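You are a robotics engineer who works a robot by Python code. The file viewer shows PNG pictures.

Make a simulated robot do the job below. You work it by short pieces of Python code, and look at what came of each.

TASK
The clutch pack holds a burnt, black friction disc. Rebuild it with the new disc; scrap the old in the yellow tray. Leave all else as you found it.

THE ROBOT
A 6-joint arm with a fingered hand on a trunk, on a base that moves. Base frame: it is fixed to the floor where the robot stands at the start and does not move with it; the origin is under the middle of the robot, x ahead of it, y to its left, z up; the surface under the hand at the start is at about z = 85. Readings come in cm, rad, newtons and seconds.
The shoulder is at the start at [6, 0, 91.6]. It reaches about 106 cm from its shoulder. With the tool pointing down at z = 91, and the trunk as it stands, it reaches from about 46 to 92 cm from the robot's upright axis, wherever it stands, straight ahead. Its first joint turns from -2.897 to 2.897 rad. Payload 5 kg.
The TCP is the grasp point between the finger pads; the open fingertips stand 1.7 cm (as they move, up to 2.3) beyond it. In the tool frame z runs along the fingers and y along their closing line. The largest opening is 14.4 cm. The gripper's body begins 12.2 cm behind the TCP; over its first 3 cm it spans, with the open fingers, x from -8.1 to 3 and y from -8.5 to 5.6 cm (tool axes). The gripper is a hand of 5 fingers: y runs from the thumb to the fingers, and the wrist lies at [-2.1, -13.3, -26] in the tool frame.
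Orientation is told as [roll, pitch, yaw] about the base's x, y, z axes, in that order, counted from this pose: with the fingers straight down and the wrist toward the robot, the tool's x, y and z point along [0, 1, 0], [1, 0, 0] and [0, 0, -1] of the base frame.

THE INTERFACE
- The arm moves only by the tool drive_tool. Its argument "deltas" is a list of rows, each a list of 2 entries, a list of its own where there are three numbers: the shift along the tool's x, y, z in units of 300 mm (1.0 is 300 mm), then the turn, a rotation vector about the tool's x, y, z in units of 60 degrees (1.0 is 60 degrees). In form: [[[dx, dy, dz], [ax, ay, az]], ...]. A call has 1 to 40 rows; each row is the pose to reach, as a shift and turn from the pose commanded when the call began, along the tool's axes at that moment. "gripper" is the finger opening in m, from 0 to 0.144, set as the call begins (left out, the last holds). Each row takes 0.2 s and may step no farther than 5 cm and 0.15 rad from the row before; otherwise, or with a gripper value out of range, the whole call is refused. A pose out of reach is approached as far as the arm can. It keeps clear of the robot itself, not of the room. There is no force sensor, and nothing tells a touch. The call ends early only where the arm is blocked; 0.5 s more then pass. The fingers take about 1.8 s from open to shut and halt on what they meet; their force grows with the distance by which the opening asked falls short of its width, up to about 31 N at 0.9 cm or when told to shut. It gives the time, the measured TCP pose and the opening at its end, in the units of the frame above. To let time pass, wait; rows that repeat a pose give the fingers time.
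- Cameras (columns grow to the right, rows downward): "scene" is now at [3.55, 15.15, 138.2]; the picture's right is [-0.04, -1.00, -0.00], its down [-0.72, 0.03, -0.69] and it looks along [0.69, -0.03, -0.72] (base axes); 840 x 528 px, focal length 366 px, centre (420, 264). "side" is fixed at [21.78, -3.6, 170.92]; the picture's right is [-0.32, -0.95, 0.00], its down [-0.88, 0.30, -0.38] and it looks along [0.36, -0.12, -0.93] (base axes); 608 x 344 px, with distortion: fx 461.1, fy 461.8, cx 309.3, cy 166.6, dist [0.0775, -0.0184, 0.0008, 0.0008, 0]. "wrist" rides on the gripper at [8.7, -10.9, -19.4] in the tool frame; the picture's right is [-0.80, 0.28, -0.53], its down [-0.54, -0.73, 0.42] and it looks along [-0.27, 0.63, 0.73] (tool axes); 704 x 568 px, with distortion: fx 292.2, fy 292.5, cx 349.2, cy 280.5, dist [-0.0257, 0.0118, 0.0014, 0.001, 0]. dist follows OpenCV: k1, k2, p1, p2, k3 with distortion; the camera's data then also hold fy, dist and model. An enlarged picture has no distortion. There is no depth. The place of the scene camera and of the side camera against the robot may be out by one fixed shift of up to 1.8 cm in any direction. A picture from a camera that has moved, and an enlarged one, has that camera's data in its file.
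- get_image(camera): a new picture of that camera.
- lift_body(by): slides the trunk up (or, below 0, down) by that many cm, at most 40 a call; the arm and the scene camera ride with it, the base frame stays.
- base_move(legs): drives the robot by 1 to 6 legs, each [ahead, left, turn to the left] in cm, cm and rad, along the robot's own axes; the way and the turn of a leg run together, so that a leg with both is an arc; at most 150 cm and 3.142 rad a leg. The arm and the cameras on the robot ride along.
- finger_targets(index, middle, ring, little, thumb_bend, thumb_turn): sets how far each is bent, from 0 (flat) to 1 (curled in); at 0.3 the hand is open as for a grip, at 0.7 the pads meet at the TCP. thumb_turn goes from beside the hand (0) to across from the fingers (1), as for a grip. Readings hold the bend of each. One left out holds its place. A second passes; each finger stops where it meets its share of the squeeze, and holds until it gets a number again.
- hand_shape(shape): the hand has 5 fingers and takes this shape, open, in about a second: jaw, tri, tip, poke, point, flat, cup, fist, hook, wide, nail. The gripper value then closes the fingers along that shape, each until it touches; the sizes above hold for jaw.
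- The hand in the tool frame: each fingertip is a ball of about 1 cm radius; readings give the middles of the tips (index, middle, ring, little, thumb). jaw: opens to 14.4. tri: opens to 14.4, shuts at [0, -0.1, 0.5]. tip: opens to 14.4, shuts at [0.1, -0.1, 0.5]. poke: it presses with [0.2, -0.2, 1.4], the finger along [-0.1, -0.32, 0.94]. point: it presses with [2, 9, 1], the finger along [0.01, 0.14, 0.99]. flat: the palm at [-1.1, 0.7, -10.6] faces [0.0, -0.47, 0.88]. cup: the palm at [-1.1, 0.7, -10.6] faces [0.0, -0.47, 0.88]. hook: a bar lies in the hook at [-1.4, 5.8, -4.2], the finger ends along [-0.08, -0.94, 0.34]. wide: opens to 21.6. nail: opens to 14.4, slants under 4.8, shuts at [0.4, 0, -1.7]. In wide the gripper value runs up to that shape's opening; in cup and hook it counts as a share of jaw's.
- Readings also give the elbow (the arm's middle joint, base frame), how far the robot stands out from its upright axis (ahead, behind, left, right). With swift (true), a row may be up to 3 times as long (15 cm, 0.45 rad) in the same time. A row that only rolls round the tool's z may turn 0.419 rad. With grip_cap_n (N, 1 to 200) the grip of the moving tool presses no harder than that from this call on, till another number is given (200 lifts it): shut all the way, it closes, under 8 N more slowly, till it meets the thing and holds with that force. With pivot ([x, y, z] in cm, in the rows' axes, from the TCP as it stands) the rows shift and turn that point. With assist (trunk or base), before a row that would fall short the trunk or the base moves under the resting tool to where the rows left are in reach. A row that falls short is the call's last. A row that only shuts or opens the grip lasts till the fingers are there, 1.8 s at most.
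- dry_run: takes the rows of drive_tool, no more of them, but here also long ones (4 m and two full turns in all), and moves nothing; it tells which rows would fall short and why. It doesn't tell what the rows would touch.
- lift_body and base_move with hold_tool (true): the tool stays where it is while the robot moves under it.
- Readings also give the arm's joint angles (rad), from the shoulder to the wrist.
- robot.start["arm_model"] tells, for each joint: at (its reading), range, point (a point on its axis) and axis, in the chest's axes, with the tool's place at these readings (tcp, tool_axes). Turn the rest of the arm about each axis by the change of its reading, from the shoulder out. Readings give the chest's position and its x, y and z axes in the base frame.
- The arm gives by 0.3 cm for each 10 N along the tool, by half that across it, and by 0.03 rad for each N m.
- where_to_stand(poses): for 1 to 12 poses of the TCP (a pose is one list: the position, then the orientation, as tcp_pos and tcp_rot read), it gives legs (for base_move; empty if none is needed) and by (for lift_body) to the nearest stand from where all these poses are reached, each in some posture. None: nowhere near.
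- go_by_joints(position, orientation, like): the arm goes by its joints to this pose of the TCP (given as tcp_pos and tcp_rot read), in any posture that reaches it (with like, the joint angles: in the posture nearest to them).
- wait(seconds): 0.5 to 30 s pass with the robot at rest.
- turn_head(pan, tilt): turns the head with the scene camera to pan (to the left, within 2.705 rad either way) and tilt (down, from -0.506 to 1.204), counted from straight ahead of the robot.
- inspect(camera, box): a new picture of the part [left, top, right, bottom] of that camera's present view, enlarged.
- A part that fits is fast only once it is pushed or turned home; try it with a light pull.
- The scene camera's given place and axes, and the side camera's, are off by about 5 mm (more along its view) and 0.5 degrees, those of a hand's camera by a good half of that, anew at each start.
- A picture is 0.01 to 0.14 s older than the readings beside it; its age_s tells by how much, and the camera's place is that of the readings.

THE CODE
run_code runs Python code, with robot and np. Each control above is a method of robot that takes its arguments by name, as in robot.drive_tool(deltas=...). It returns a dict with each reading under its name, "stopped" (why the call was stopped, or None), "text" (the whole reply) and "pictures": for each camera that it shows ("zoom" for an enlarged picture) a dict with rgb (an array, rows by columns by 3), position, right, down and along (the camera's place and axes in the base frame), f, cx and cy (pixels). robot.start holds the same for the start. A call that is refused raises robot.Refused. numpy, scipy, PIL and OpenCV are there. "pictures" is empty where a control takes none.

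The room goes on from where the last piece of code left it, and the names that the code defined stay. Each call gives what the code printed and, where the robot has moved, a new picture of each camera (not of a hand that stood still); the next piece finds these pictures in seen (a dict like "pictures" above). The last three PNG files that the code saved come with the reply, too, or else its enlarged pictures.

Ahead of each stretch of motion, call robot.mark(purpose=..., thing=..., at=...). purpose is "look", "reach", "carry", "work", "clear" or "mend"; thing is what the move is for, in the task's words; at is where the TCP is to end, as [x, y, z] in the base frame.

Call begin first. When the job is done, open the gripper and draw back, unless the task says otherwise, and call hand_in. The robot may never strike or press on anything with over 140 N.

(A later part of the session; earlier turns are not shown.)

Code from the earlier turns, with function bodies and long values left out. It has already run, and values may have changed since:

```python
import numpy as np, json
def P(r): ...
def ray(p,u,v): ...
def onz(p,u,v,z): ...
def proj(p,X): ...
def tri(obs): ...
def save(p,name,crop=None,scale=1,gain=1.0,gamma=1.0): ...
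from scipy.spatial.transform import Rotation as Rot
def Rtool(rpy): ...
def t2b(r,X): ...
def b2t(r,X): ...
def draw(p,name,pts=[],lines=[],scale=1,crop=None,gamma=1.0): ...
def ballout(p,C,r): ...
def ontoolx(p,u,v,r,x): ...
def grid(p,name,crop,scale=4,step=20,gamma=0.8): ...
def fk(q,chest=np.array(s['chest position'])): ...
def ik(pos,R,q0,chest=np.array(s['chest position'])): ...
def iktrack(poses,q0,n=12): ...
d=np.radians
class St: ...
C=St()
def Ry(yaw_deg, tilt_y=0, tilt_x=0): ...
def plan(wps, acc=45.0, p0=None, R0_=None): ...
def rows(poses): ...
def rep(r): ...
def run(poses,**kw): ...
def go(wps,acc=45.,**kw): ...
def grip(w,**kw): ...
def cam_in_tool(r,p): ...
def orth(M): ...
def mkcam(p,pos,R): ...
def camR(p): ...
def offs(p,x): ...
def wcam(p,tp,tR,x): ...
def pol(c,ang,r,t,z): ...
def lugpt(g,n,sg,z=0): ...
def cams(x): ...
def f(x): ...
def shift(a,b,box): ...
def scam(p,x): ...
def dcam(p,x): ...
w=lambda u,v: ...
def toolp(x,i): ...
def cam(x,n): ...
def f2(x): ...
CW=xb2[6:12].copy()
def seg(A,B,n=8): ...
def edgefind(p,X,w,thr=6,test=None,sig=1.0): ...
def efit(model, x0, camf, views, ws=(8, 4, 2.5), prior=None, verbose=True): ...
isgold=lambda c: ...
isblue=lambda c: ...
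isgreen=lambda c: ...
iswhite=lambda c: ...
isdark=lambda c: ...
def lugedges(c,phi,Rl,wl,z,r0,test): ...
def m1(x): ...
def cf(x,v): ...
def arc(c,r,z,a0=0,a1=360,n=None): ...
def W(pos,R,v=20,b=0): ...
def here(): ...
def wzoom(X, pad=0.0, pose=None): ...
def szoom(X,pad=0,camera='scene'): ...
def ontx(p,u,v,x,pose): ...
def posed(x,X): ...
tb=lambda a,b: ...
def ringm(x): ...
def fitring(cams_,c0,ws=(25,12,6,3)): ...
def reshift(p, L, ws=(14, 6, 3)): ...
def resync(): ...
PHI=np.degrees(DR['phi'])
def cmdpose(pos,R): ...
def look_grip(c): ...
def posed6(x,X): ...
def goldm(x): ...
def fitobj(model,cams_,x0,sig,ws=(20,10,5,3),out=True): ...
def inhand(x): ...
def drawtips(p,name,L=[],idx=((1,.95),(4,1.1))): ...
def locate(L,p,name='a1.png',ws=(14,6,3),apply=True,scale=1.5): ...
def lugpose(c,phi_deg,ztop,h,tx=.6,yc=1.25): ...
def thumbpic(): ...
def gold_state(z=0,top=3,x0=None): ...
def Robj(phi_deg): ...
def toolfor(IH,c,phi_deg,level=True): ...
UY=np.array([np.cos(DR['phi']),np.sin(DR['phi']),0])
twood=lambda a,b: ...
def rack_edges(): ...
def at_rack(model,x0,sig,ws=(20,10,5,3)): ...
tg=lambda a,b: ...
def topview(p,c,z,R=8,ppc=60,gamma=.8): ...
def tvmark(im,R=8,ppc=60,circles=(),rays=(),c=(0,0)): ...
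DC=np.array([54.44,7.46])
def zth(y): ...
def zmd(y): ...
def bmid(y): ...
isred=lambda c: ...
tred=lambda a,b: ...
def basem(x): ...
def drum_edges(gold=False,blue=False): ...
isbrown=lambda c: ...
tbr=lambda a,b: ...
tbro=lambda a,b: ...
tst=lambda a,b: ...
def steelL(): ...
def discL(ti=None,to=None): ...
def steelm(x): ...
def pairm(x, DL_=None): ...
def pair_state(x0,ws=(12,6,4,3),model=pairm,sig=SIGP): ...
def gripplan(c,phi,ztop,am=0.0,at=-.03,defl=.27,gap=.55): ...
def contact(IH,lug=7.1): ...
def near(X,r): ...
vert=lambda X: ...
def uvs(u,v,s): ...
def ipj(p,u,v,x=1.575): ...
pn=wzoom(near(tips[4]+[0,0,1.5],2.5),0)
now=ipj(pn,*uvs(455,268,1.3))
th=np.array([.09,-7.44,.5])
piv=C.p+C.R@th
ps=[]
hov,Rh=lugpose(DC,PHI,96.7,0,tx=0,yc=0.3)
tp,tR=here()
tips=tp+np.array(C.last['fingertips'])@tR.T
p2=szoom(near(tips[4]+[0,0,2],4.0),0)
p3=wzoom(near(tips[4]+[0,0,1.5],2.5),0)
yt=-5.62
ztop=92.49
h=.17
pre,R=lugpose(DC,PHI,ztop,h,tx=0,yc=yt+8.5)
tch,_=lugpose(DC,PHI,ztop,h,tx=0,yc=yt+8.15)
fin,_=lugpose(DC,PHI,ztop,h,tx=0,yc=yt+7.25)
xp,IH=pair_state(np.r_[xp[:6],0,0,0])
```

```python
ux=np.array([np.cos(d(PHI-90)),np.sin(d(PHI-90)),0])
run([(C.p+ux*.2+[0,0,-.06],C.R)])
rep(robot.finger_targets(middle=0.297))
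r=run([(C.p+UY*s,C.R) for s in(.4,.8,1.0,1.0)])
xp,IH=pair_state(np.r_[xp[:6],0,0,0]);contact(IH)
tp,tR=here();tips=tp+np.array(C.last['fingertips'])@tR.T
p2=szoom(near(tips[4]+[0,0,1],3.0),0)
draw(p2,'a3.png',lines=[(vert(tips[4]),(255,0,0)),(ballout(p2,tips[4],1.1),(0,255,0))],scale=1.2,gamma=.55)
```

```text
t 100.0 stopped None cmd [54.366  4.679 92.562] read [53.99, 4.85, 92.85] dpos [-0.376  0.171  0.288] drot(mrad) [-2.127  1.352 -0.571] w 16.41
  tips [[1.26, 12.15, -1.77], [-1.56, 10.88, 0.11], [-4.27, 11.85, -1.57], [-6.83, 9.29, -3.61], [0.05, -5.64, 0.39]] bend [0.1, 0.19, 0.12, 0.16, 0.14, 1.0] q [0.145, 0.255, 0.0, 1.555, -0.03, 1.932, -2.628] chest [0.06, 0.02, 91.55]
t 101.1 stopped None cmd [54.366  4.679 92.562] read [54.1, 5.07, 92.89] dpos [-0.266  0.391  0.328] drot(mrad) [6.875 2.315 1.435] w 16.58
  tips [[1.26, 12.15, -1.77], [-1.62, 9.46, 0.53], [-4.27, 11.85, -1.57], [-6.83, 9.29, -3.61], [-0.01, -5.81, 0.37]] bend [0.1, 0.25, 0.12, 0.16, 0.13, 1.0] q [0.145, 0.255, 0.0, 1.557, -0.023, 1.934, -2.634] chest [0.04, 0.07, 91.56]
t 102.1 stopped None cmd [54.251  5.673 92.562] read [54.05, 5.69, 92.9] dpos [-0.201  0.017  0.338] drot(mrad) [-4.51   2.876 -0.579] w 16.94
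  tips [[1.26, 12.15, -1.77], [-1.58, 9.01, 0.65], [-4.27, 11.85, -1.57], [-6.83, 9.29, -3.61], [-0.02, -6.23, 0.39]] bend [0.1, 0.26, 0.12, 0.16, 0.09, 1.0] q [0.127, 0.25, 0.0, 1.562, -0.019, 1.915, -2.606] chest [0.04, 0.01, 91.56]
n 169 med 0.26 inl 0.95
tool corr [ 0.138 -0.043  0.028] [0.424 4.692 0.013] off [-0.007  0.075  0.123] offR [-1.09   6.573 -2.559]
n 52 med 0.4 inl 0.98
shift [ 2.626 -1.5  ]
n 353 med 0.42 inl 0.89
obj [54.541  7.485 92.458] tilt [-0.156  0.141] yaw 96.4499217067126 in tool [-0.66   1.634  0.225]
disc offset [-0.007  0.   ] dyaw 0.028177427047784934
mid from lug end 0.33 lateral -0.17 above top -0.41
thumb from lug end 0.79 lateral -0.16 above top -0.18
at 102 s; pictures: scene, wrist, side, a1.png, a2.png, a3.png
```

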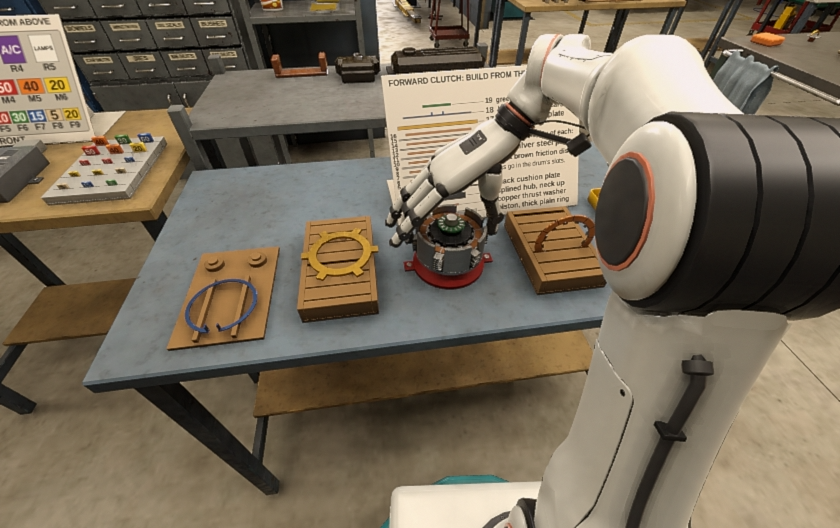

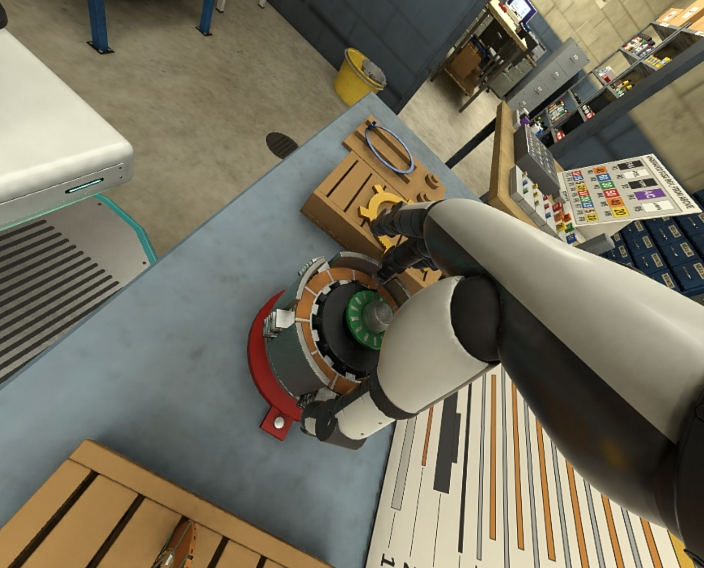

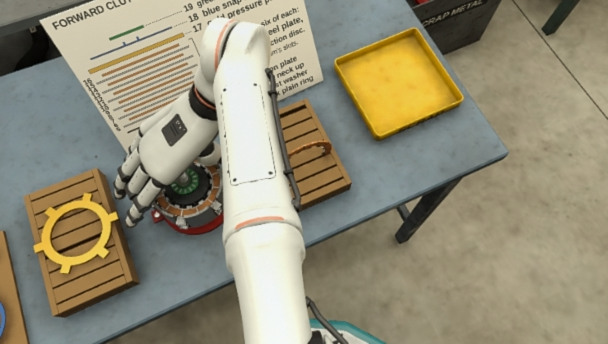

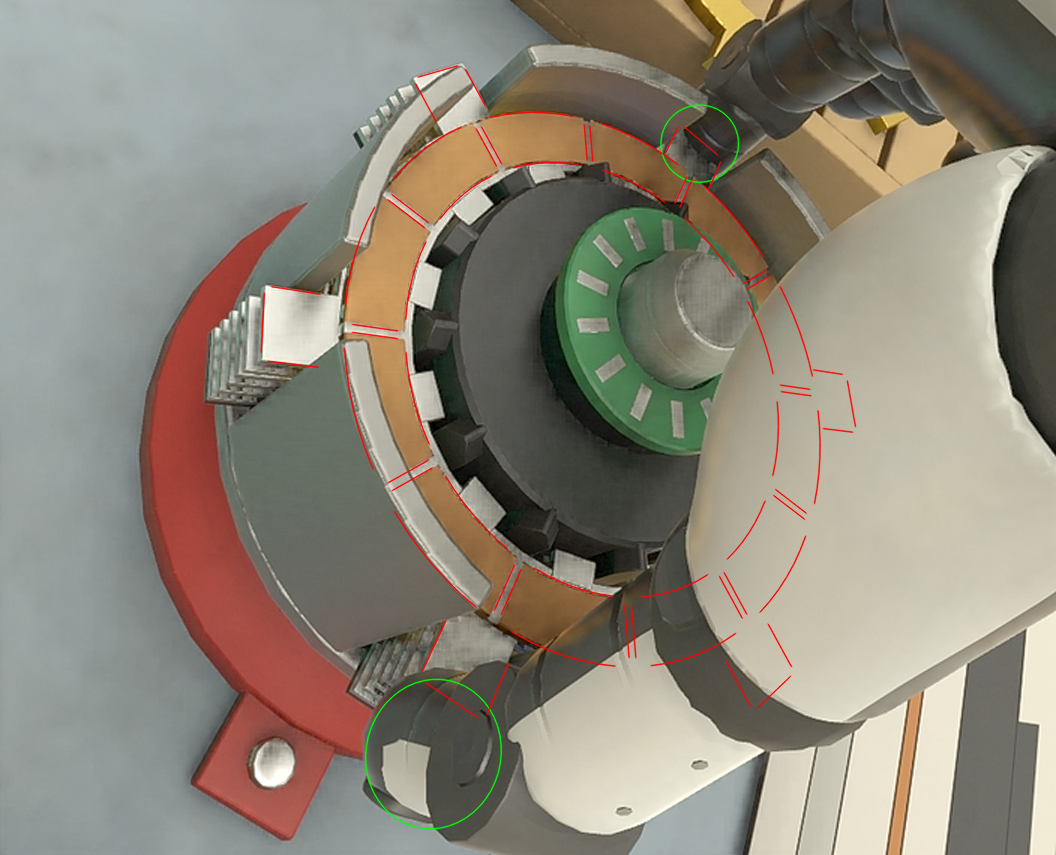

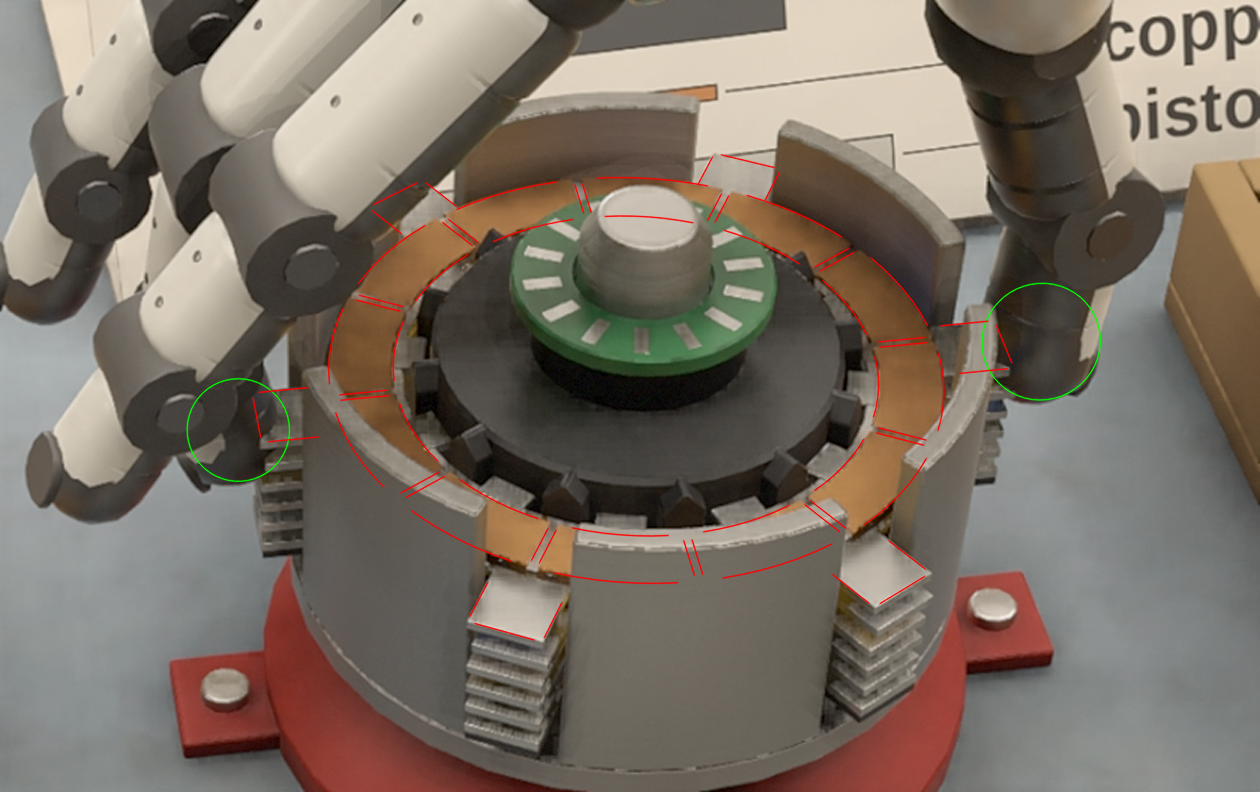

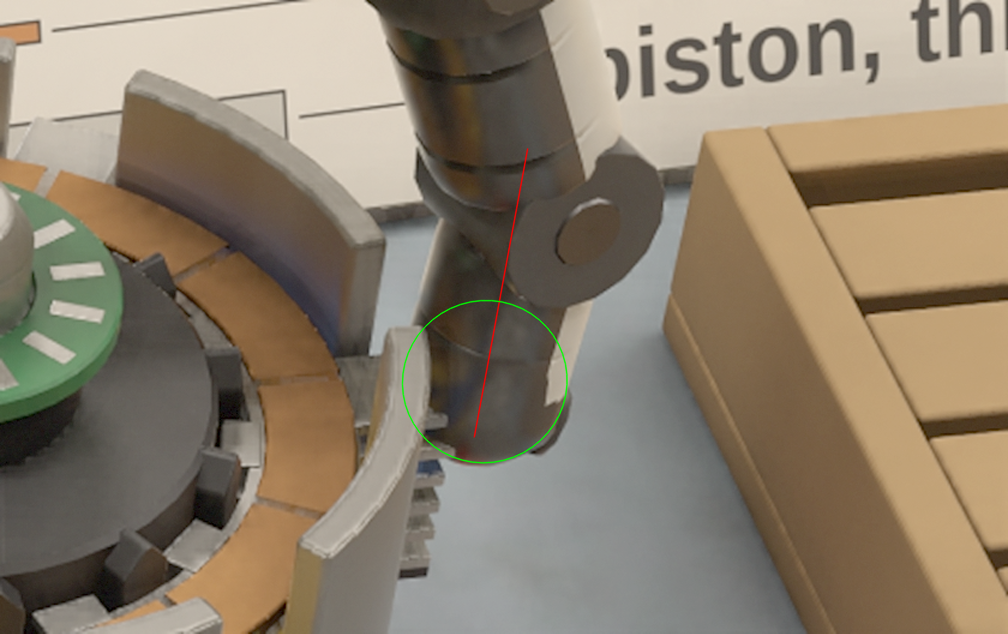

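```python
tp,tR=here()
robot.mark(purpose='carry',thing='top steel plate with friction disc',at=[float(v) for v in tp+[0,0,1.3]])
r=run([(C.p+[-.08*min(1,z/.5),-.05*min(1,z/.5),z],C.R) for z in(.2,.55,1.0,1.4)])
x0=np.r_[xp[:6],0,0,0];x0[2]+=.8
xp,IH=pair_state(x0,ws=(30,15,8,4,3));contact(IH)
```

```text
t 103.3 stopped None cmd [54.171  5.623 93.962] read [54.16, 5.81, 94.14] dpos [-0.011  0.187  0.178] drot(mrad) [-2.557  3.305 -0.575] w 16.93
  tips [[1.26, 12.15, -1.77], [-1.69, 8.9, 0.7], [-4.27, 11.85, -1.57], [-6.83, 9.29, -3.61], [-0.06, -6.09, 0.4]] bend [0.1, 0.27, 0.12, 0.16, 0.08, 1.0] q [0.127, 0.244, 0.0, 1.536, -0.035, 1.951, -2.609] chest [0.05, 0.03, 91.55]
n 183 med 0.3 inl 0.93
tool corr [ 0.075  0.092 -0.115] [ 0.193  3.364 -0.041] off [0.068 0.167 0.008] offR [ 0.635  5.673 -2.613]
n 74 med 0.39 inl 0.93
shift [ 3.599 -1.305]
n 468 med 0.45 inl 0.93
obj [54.488  7.522 93.664] tilt [ 2.894 -9.118] yaw 96.72580173718826 in tool [-0.612  1.639  0.307]
disc offset [-0.038  0.031] dyaw 0.07810281539773202
mid from lug end 0.21 lateral -0.28 above top -0.67
thumb from lug end 0.65 lateral -0.20 above top 0.12
at 103 s; pictures: scene, wrist, side, a1.png, a2.png
```

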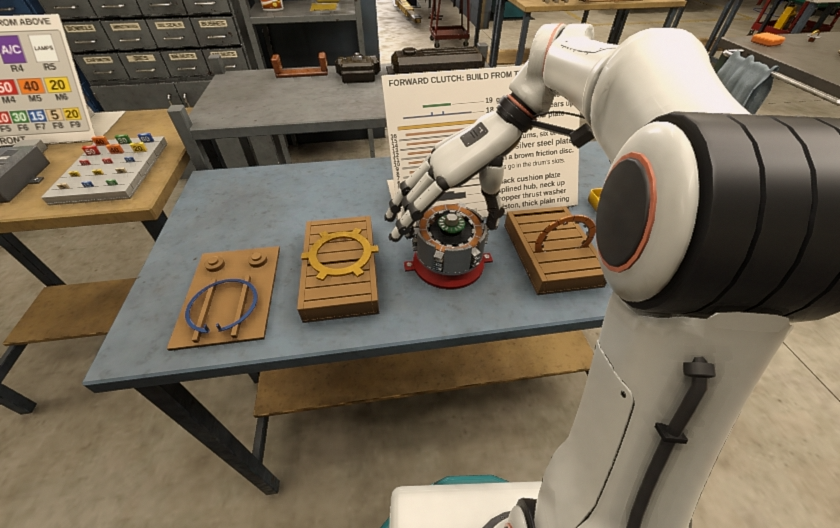

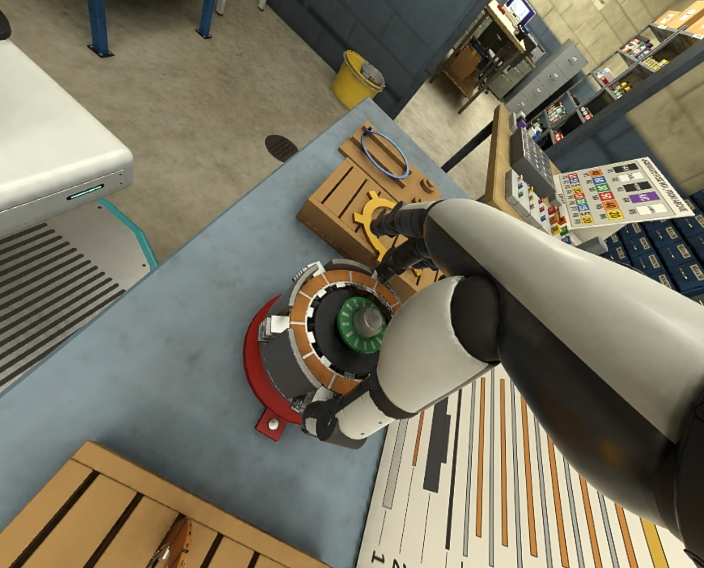

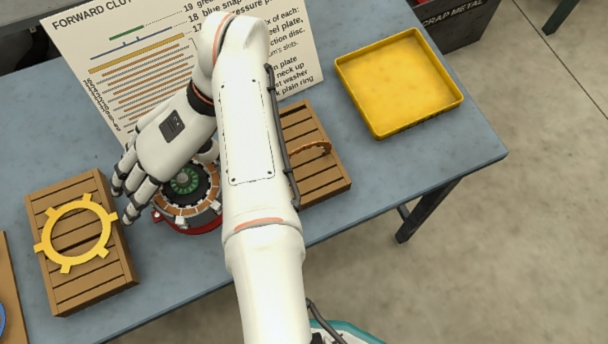

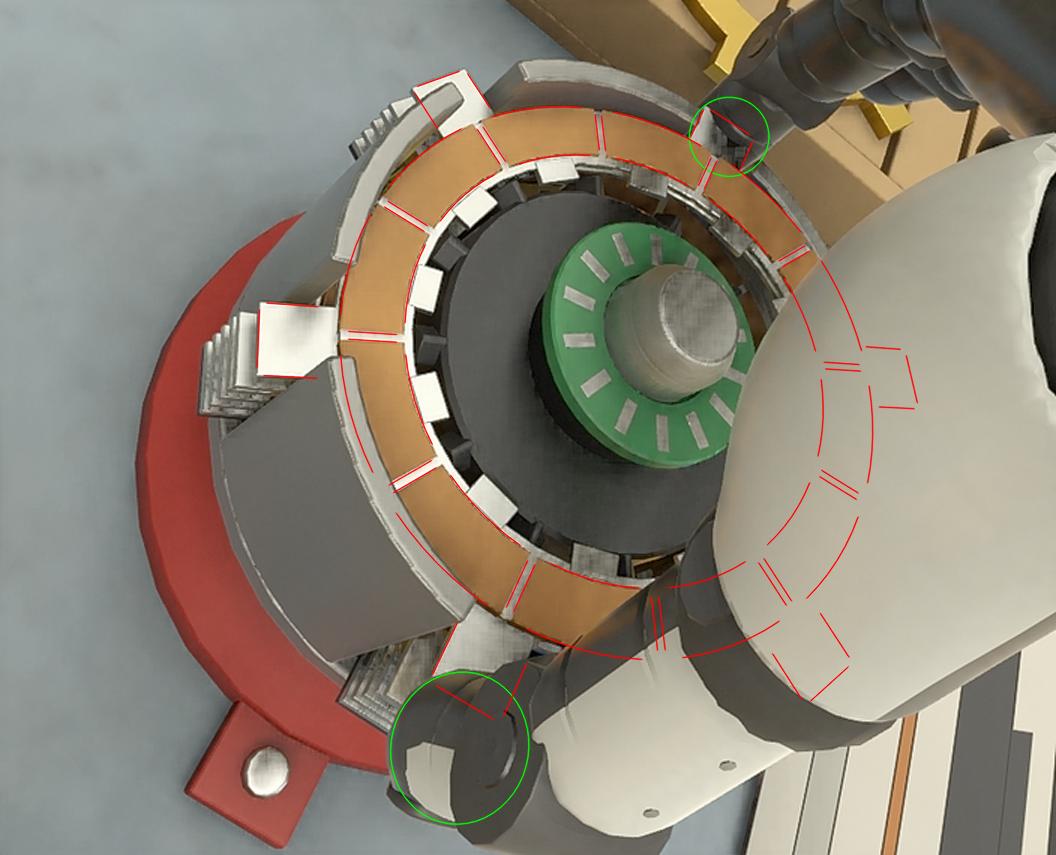

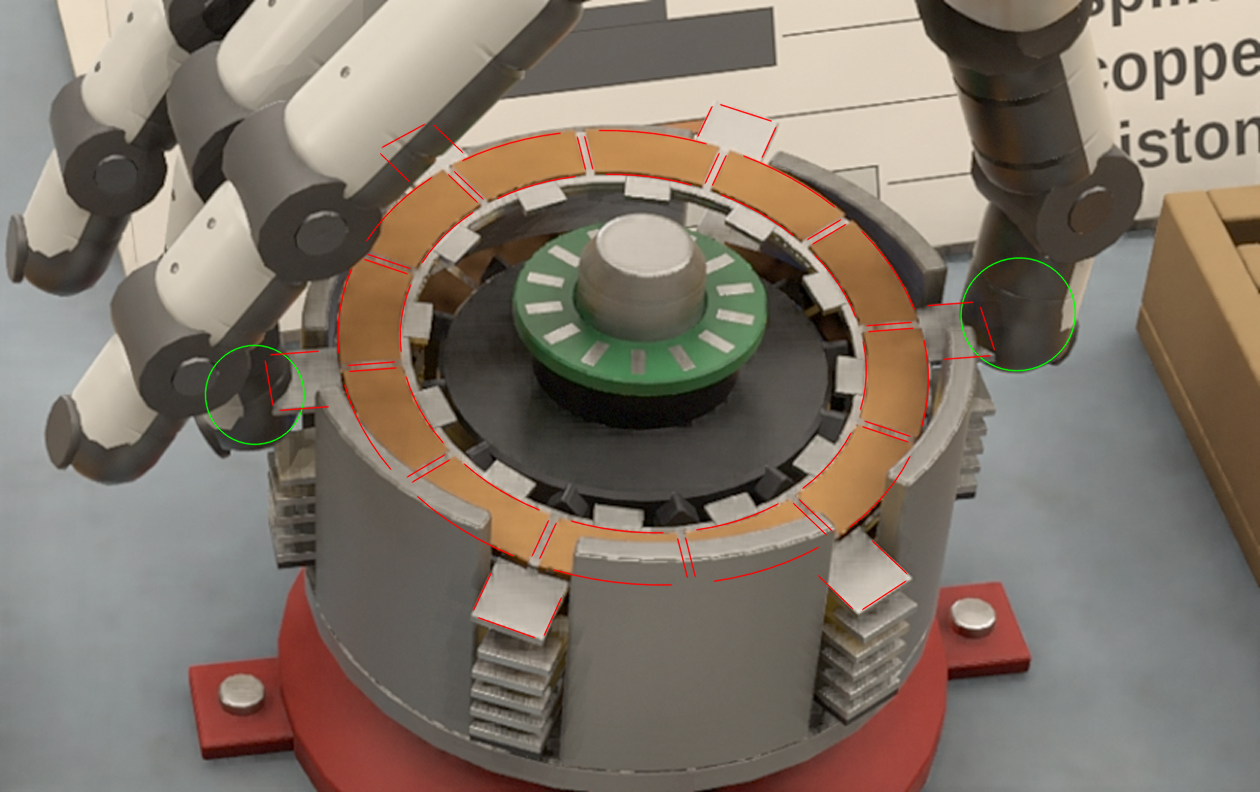

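```python
g=robot.get_image(camera='wrist');print({k:v for k,v in g.items() if k not in('pictures',)})
xq,IH=pair_state(xp,ws=(12,6,4,3));contact(IH)
g=robot.get_image(camera='wrist');print(g.get('t'),g.get('fingertips'))
```

```text
{'stopped': None, 'text': 'taken', 'taken': ''}
n 193 med 0.28 inl 0.94
tool corr [-0.001  0.004 -0.007] [-0.076  3.465 -0.041] off [0.067 0.171 0.001] offR [ 0.366  5.774 -2.613]
n 73 med 0.39 inl 0.96
shift [ 3.919 -1.34 ]
n 469 med 0.46 inl 0.94
obj [54.488  7.525 93.663] tilt [ 2.82  -9.126] yaw 96.73525040858956 in tool [-0.613  1.639  0.301]
disc offset [-0.037  0.025] dyaw 0.07997268012105081
mid from lug end 0.22 lateral -0.28 above top -0.67
thumb from lug end 0.65 lateral -0.19 above top 0.10
None None
at 103 s; pictures: a1.png, a2.png
```

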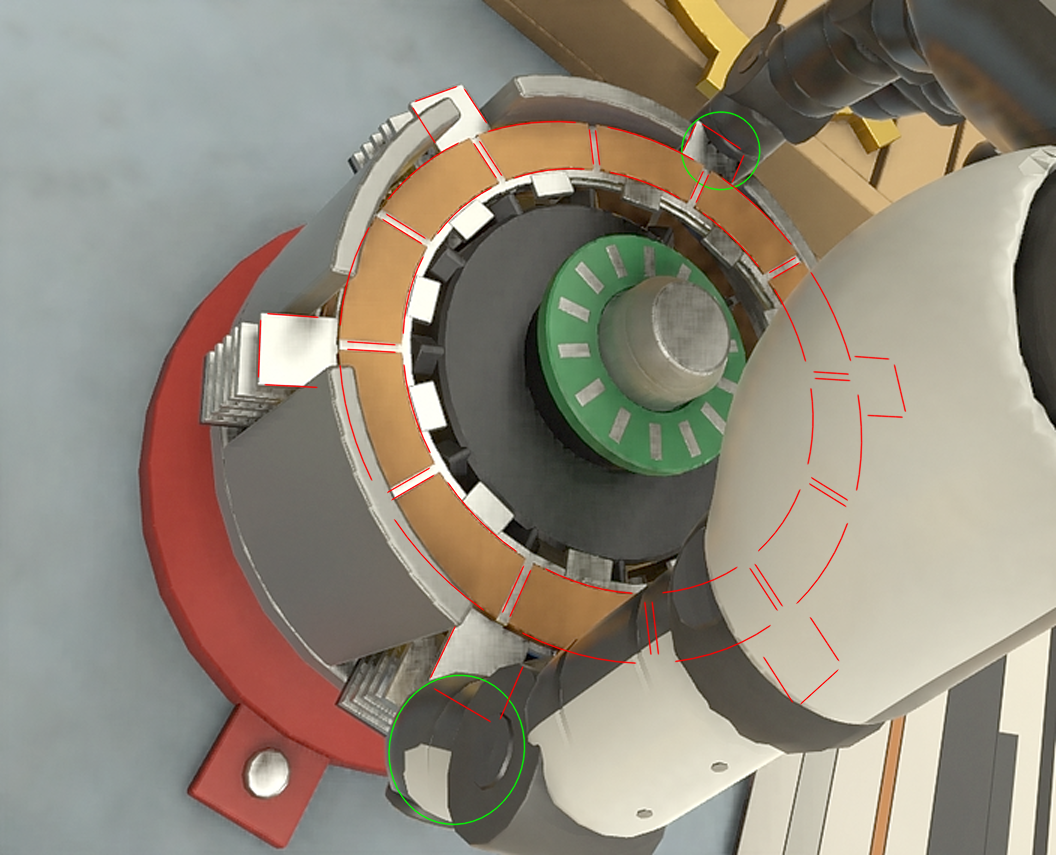

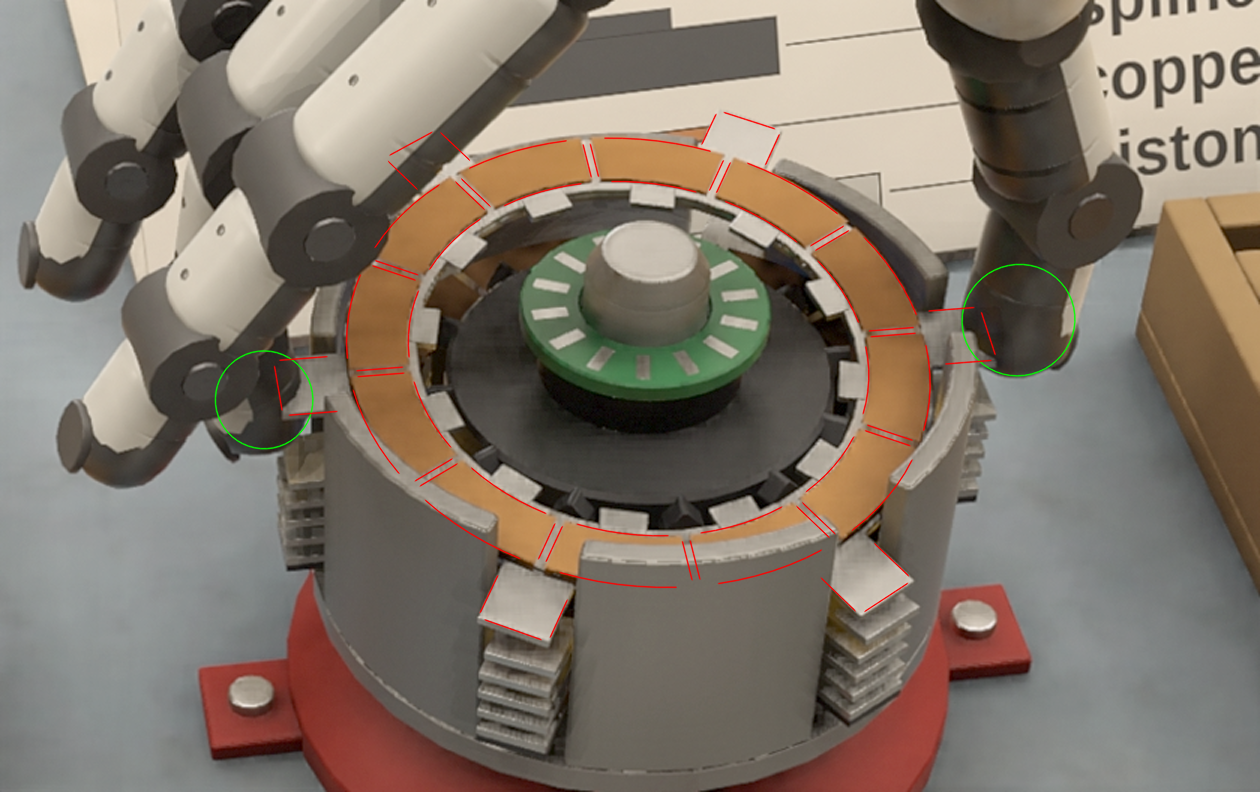

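```python
rep(robot.wait(seconds=1.5))
xq,IH=pair_state(xq,ws=(20,12,6,4,3));contact(IH)
```

```text
t 104.8 stopped None cmd [54.171  5.623 93.962] read [54.17, 5.81, 94.11] dpos [-0.001  0.187  0.148] drot(mrad) [-2.557  3.305 -0.575] w 16.93
  tips [[1.26, 12.15, -1.77], [-1.69, 8.9, 0.7], [-4.27, 11.85, -1.57], [-6.83, 9.29, -3.61], [-0.06, -6.09, 0.4]] bend [0.1, 0.27, 0.12, 0.16, 0.08, 1.0] q [0.127, 0.246, 0.0, 1.536, -0.035, 1.951, -2.609] chest [0.05, 0.02, 91.55]
n 178 med 0.27 inl 0.92
tool corr [ 0.007 -0.008 -0.01 ] [ 0.317  4.204 -0.028] off [ 0.075  0.163 -0.009] offR [ 0.758  6.513 -2.6  ]
n 67 med 0.37 inl 0.96
shift [ 3.876 -1.382]
n 473 med 0.47 inl 0.93
obj [54.493  7.516 93.642] tilt [ 2.82  -8.841] yaw 96.62387350408854 in tool [-0.611  1.638  0.312]
disc offset [-0.035  0.04 ] dyaw 0.16704654974896582
mid from lug end 0.22 lateral -0.28 above top -0.66
thumb from lug end 0.64 lateral -0.21 above top 0.11
at 105 s; pictures: scene, wrist, side, a1.png, a2.png
```

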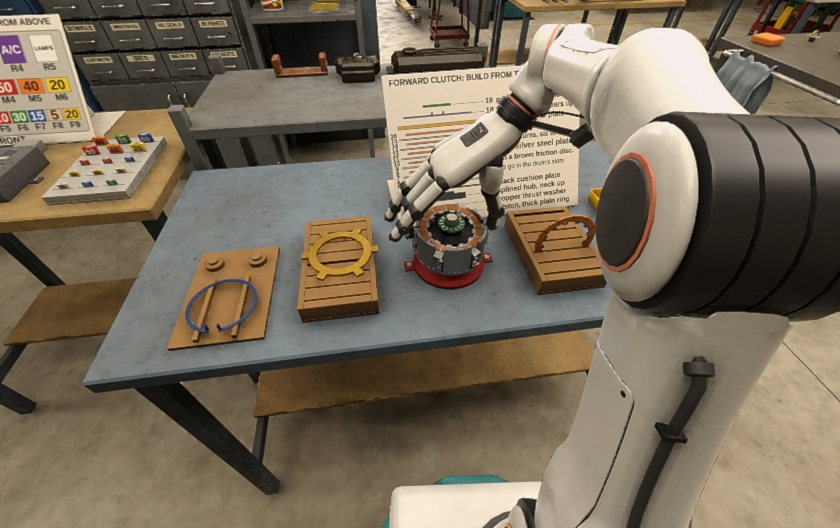

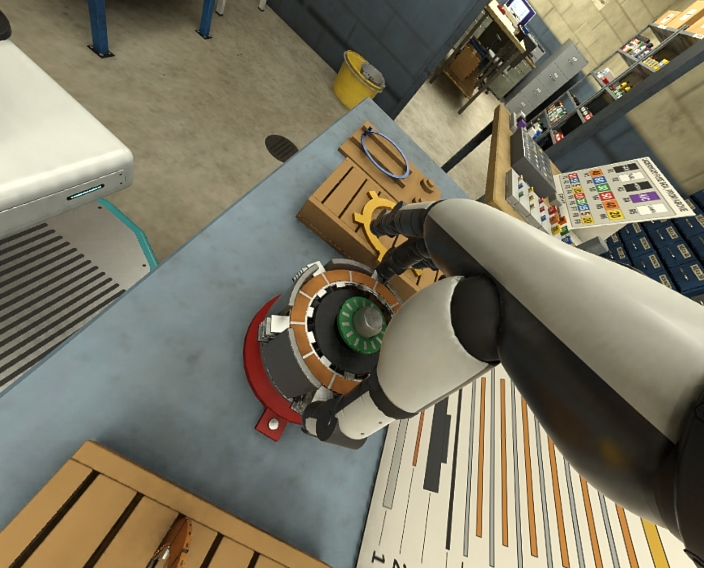

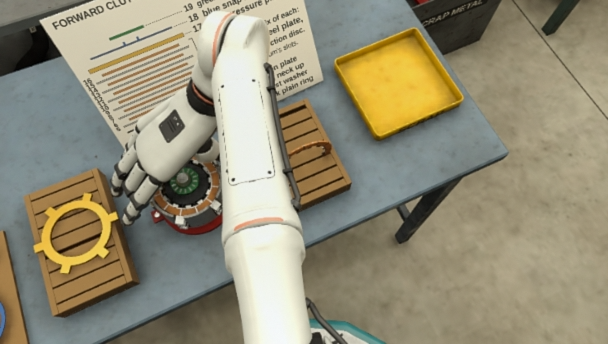

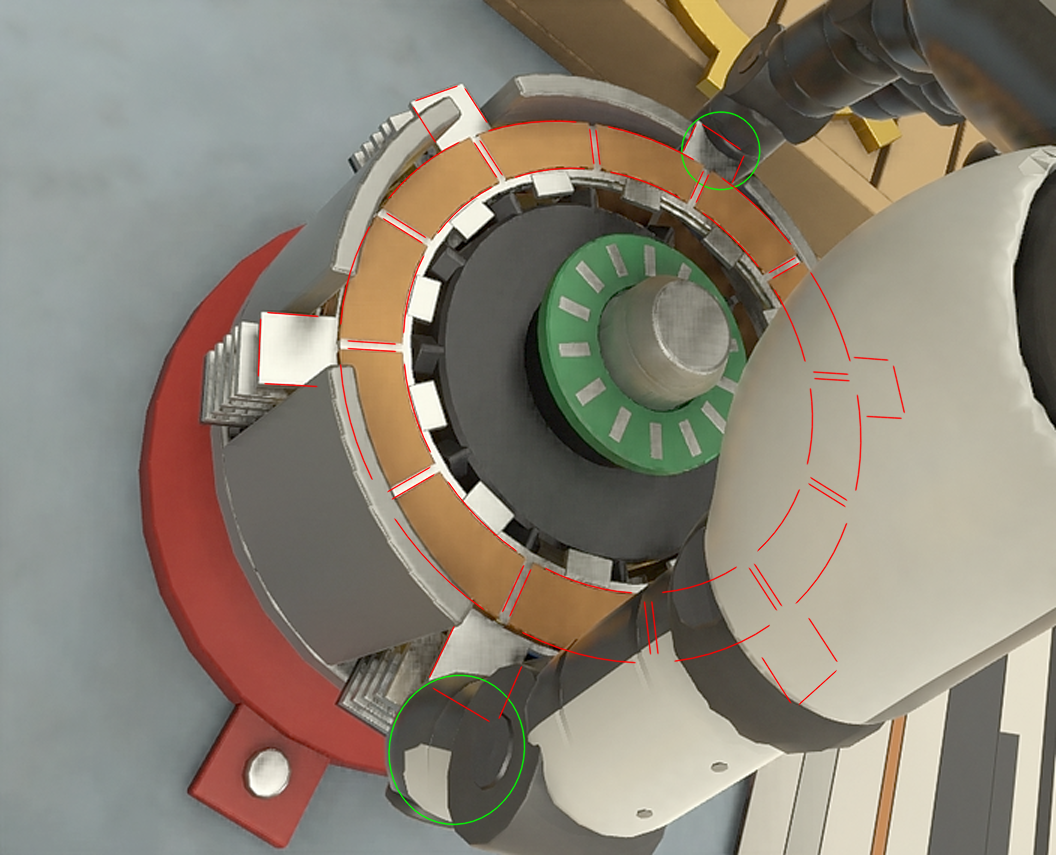

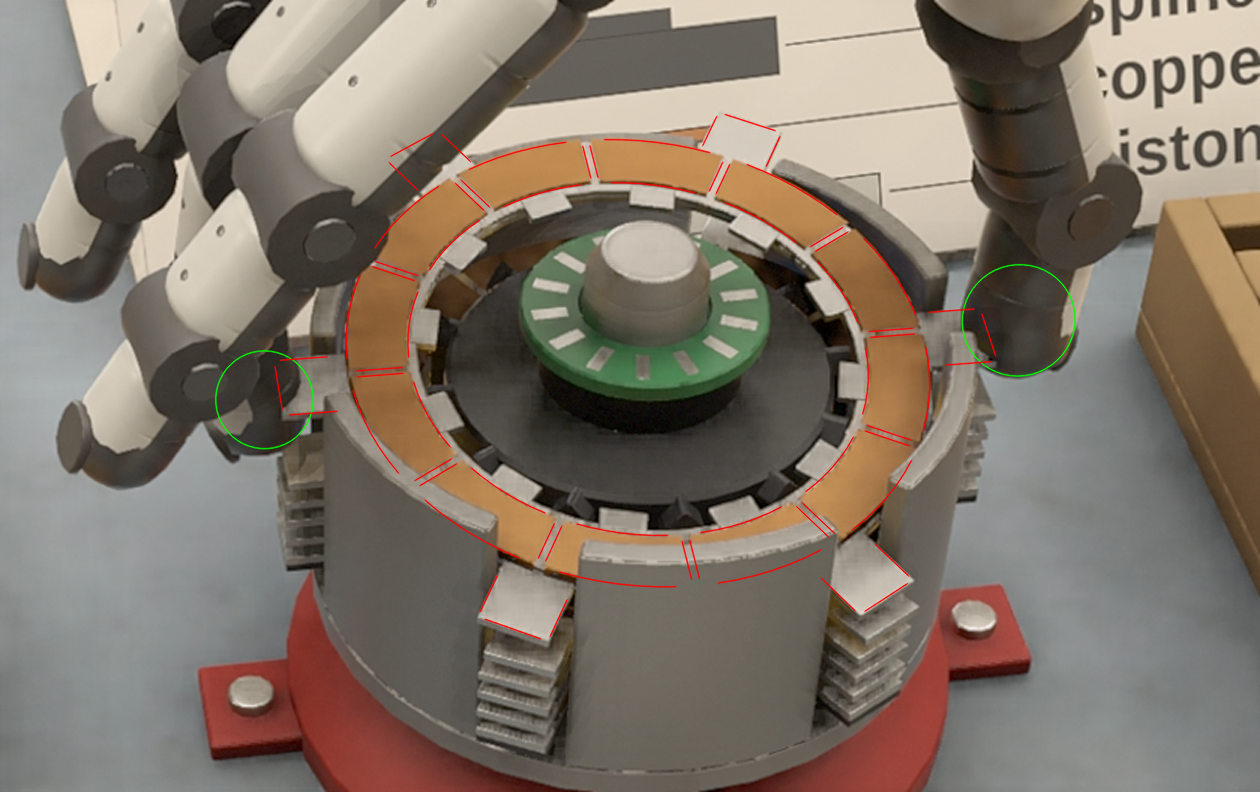

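```python
tgt,Rt=toolfor(IH,[DC[0],DC[1],94.85],PHI)
robot.mark(purpose='carry',thing='top steel plate with friction disc',at=[float(v) for v in tgt])
tp,tR=here();print(tp,tgt)
r=go([W(tgt,Rt,5)],acc=15)
x0=np.r_[DC[0],DC[1],94.85,d(1),d(-3),d(PHI),0,0,0]
xq,IH=pair_state(x0,ws=(40,25,12,6,4,3));contact(IH)
```

```text
[54.245  5.785 93.953] [54.25   5.748 95.281]
t 106.5 stopped None cmd [54.176  5.585 95.29 ] read [54.08, 6.06, 95.35] dpos [-0.096  0.475  0.06 ] drot(mrad) [ 3.373 -3.825  0.918] w 16.41
  tips [[1.26, 12.15, -1.77], [-1.53, 8.45, 0.86], [-4.27, 11.85, -1.57], [-6.83, 9.29, -3.61], [-0.11, -5.68, 0.51]] bend [0.1, 0.29, 0.12, 0.16, 0.17, 1.0] q [0.096, 0.349, 0.0, 1.377, -0.195, 2.168, -2.587] chest [0.06, 0.07, 91.56]
n 210 med 0.3 inl 0.92
tool corr [-0.073  0.228 -0.038] [-2.046  3.04   0.029] off [ 0.002  0.391 -0.047] offR [ 4.321 -1.791 -1.062]
n 114 med 0.45 inl 0.96
shift [ 4.878 -1.337]
n 384 med 0.62 inl 0.85
obj [55.133  7.379 93.693] tilt [11.159 -3.542] yaw 101.7044521220005 in tool [-1.456  1.183  1.327]
disc offset [-0.781 -0.018] dyaw -4.318138628452519
mid from lug end 0.12 lateral -0.02 above top -0.94
thumb from lug end -0.55 lateral 0.94 above top 2.40
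at 107 s; pictures: scene, wrist, side, a1.png, a2.png
```

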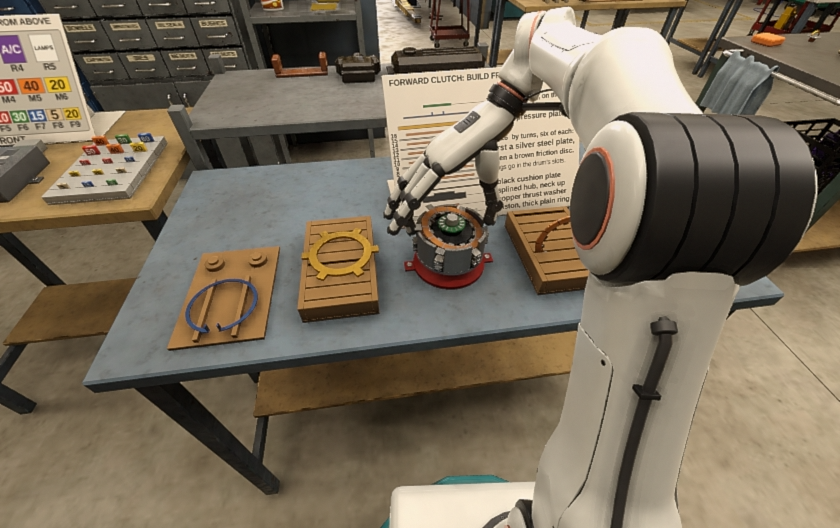

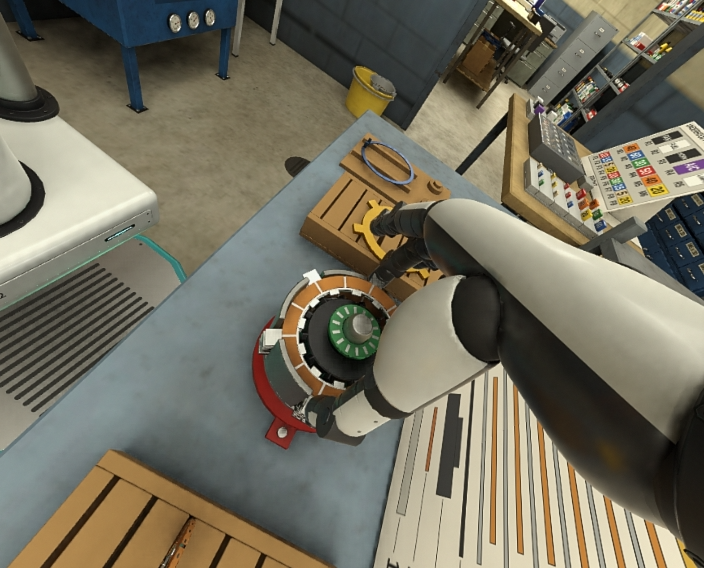

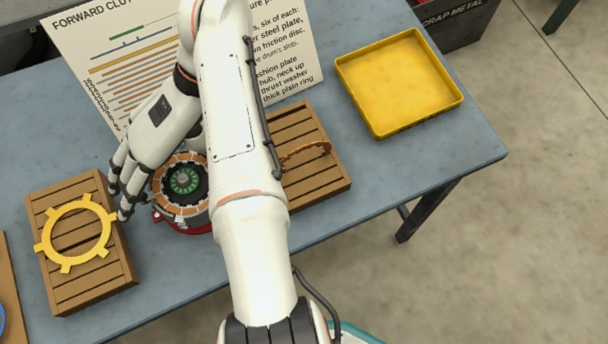

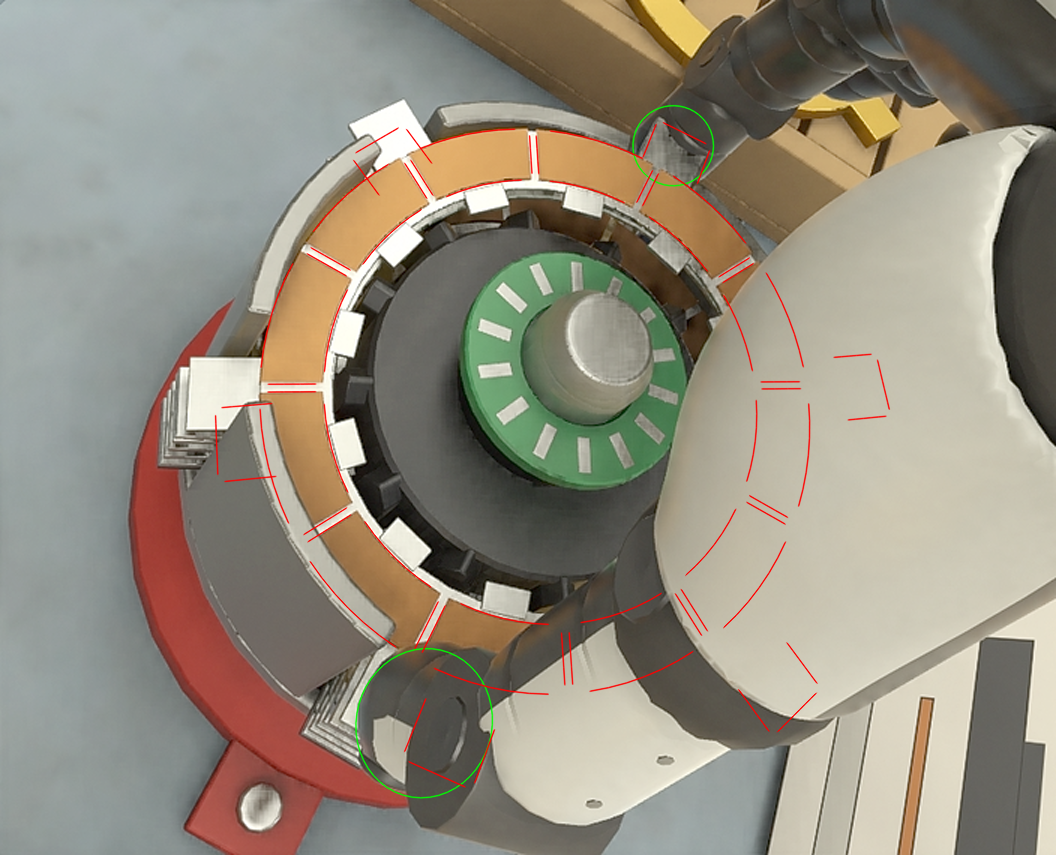

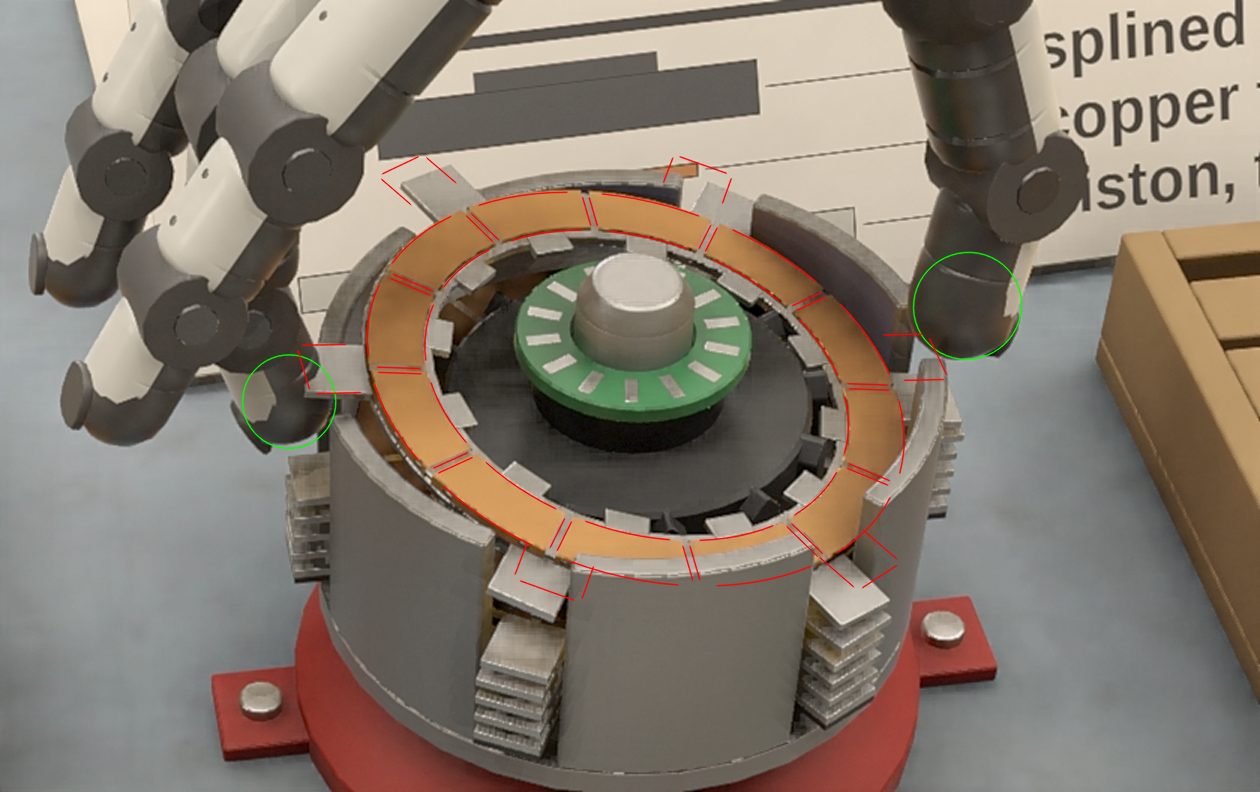

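```python
tp,tR=here();ft=np.array(C.last['fingertips']);tips=tp+ft@tR.T;print(tips[1],tips[4])
Rn=Ry(PHI+5.55,0,3.6);pn=tips[4]+[0,0.05,.1]-Rn@ft[4];print(pn,pn+Rn@ft[1])
robot.mark(purpose='mend',thing='top steel plate with friction disc',at=[float(v) for v in pn])
C.off=np.array([0.02,.25,0.]);r=go([W(pn,Rn,6)],acc=20)
rep(robot.finger_targets(middle=0.195))
xp,IH=pair_state(np.r_[DC[0],DC[1],92.5,0,0,d(PHI),0,0,0],ws=(20,12,6,4,3));contact(IH)
```

```text
[53.707 14.511 94.051] [55.433  0.43  94.793]
[54.12   6.029 95.045] [53.843 14.542 93.657]
t 108.2 stopped None cmd [54.1    5.779 95.045] read [53.88, 6.22, 95.29] dpos [-0.22   0.441  0.245] drot(mrad) [ 2.466  5.974 -2.446] w 16.23
  tips [[1.26, 12.15, -1.77], [-1.57, 8.11, 0.86], [-4.27, 11.85, -1.57], [-6.83, 9.29, -3.61], [-0.15, -5.41, 0.5]] bend [0.1, 0.3, 0.12, 0.16, 0.32, 1.0] q [0.091, 0.225, 0.0, 1.517, -0.082, 1.946, -2.545] chest [0.05, 0.05, 91.56]
t 109.1 stopped None cmd [54.1    5.779 95.045] read [53.93, 6.11, 95.12] dpos [-0.17   0.331  0.075] drot(mrad) [ 2.472  5.971 -4.446] w 16.24
  tips [[1.26, 12.15, -1.77], [-1.62, 10.87, 0.18], [-4.27, 11.85, -1.57], [-6.83, 9.29, -3.61], [-0.16, -5.48, 0.57]] bend [0.1, 0.19, 0.12, 0.16, 0.13, 1.0] q [0.094, 0.223, 0.0, 1.518, -0.082, 1.944, -2.546] chest [0.05, 0.02, 91.56]
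n 218 med 0.28 inl 0.91
tool corr [-0.038 -0.039  0.104] [-0.162  1.264  0.002] off [-0.018  0.211  0.104] offR [ 5.314  6.239 -6.438]
n 130 med 0.47 inl 0.92
shift [ 3.08  -1.205]
n 409 med 0.38 inl 0.92
obj [54.431  7.434 92.5  ] tilt [-0.103  0.132] yaw 96.69000788317754 in tool [-0.659  1.497  2.56 ]
disc offset [-0.021 -0.024] dyaw -0.1782200635679579
mid from lug end 2.45 lateral -0.10 above top 1.82
thumb from lug end -0.24 lateral -0.14 above top 2.40
at 109 s; pictures: scene, wrist, side, a1.png, a2.png
```

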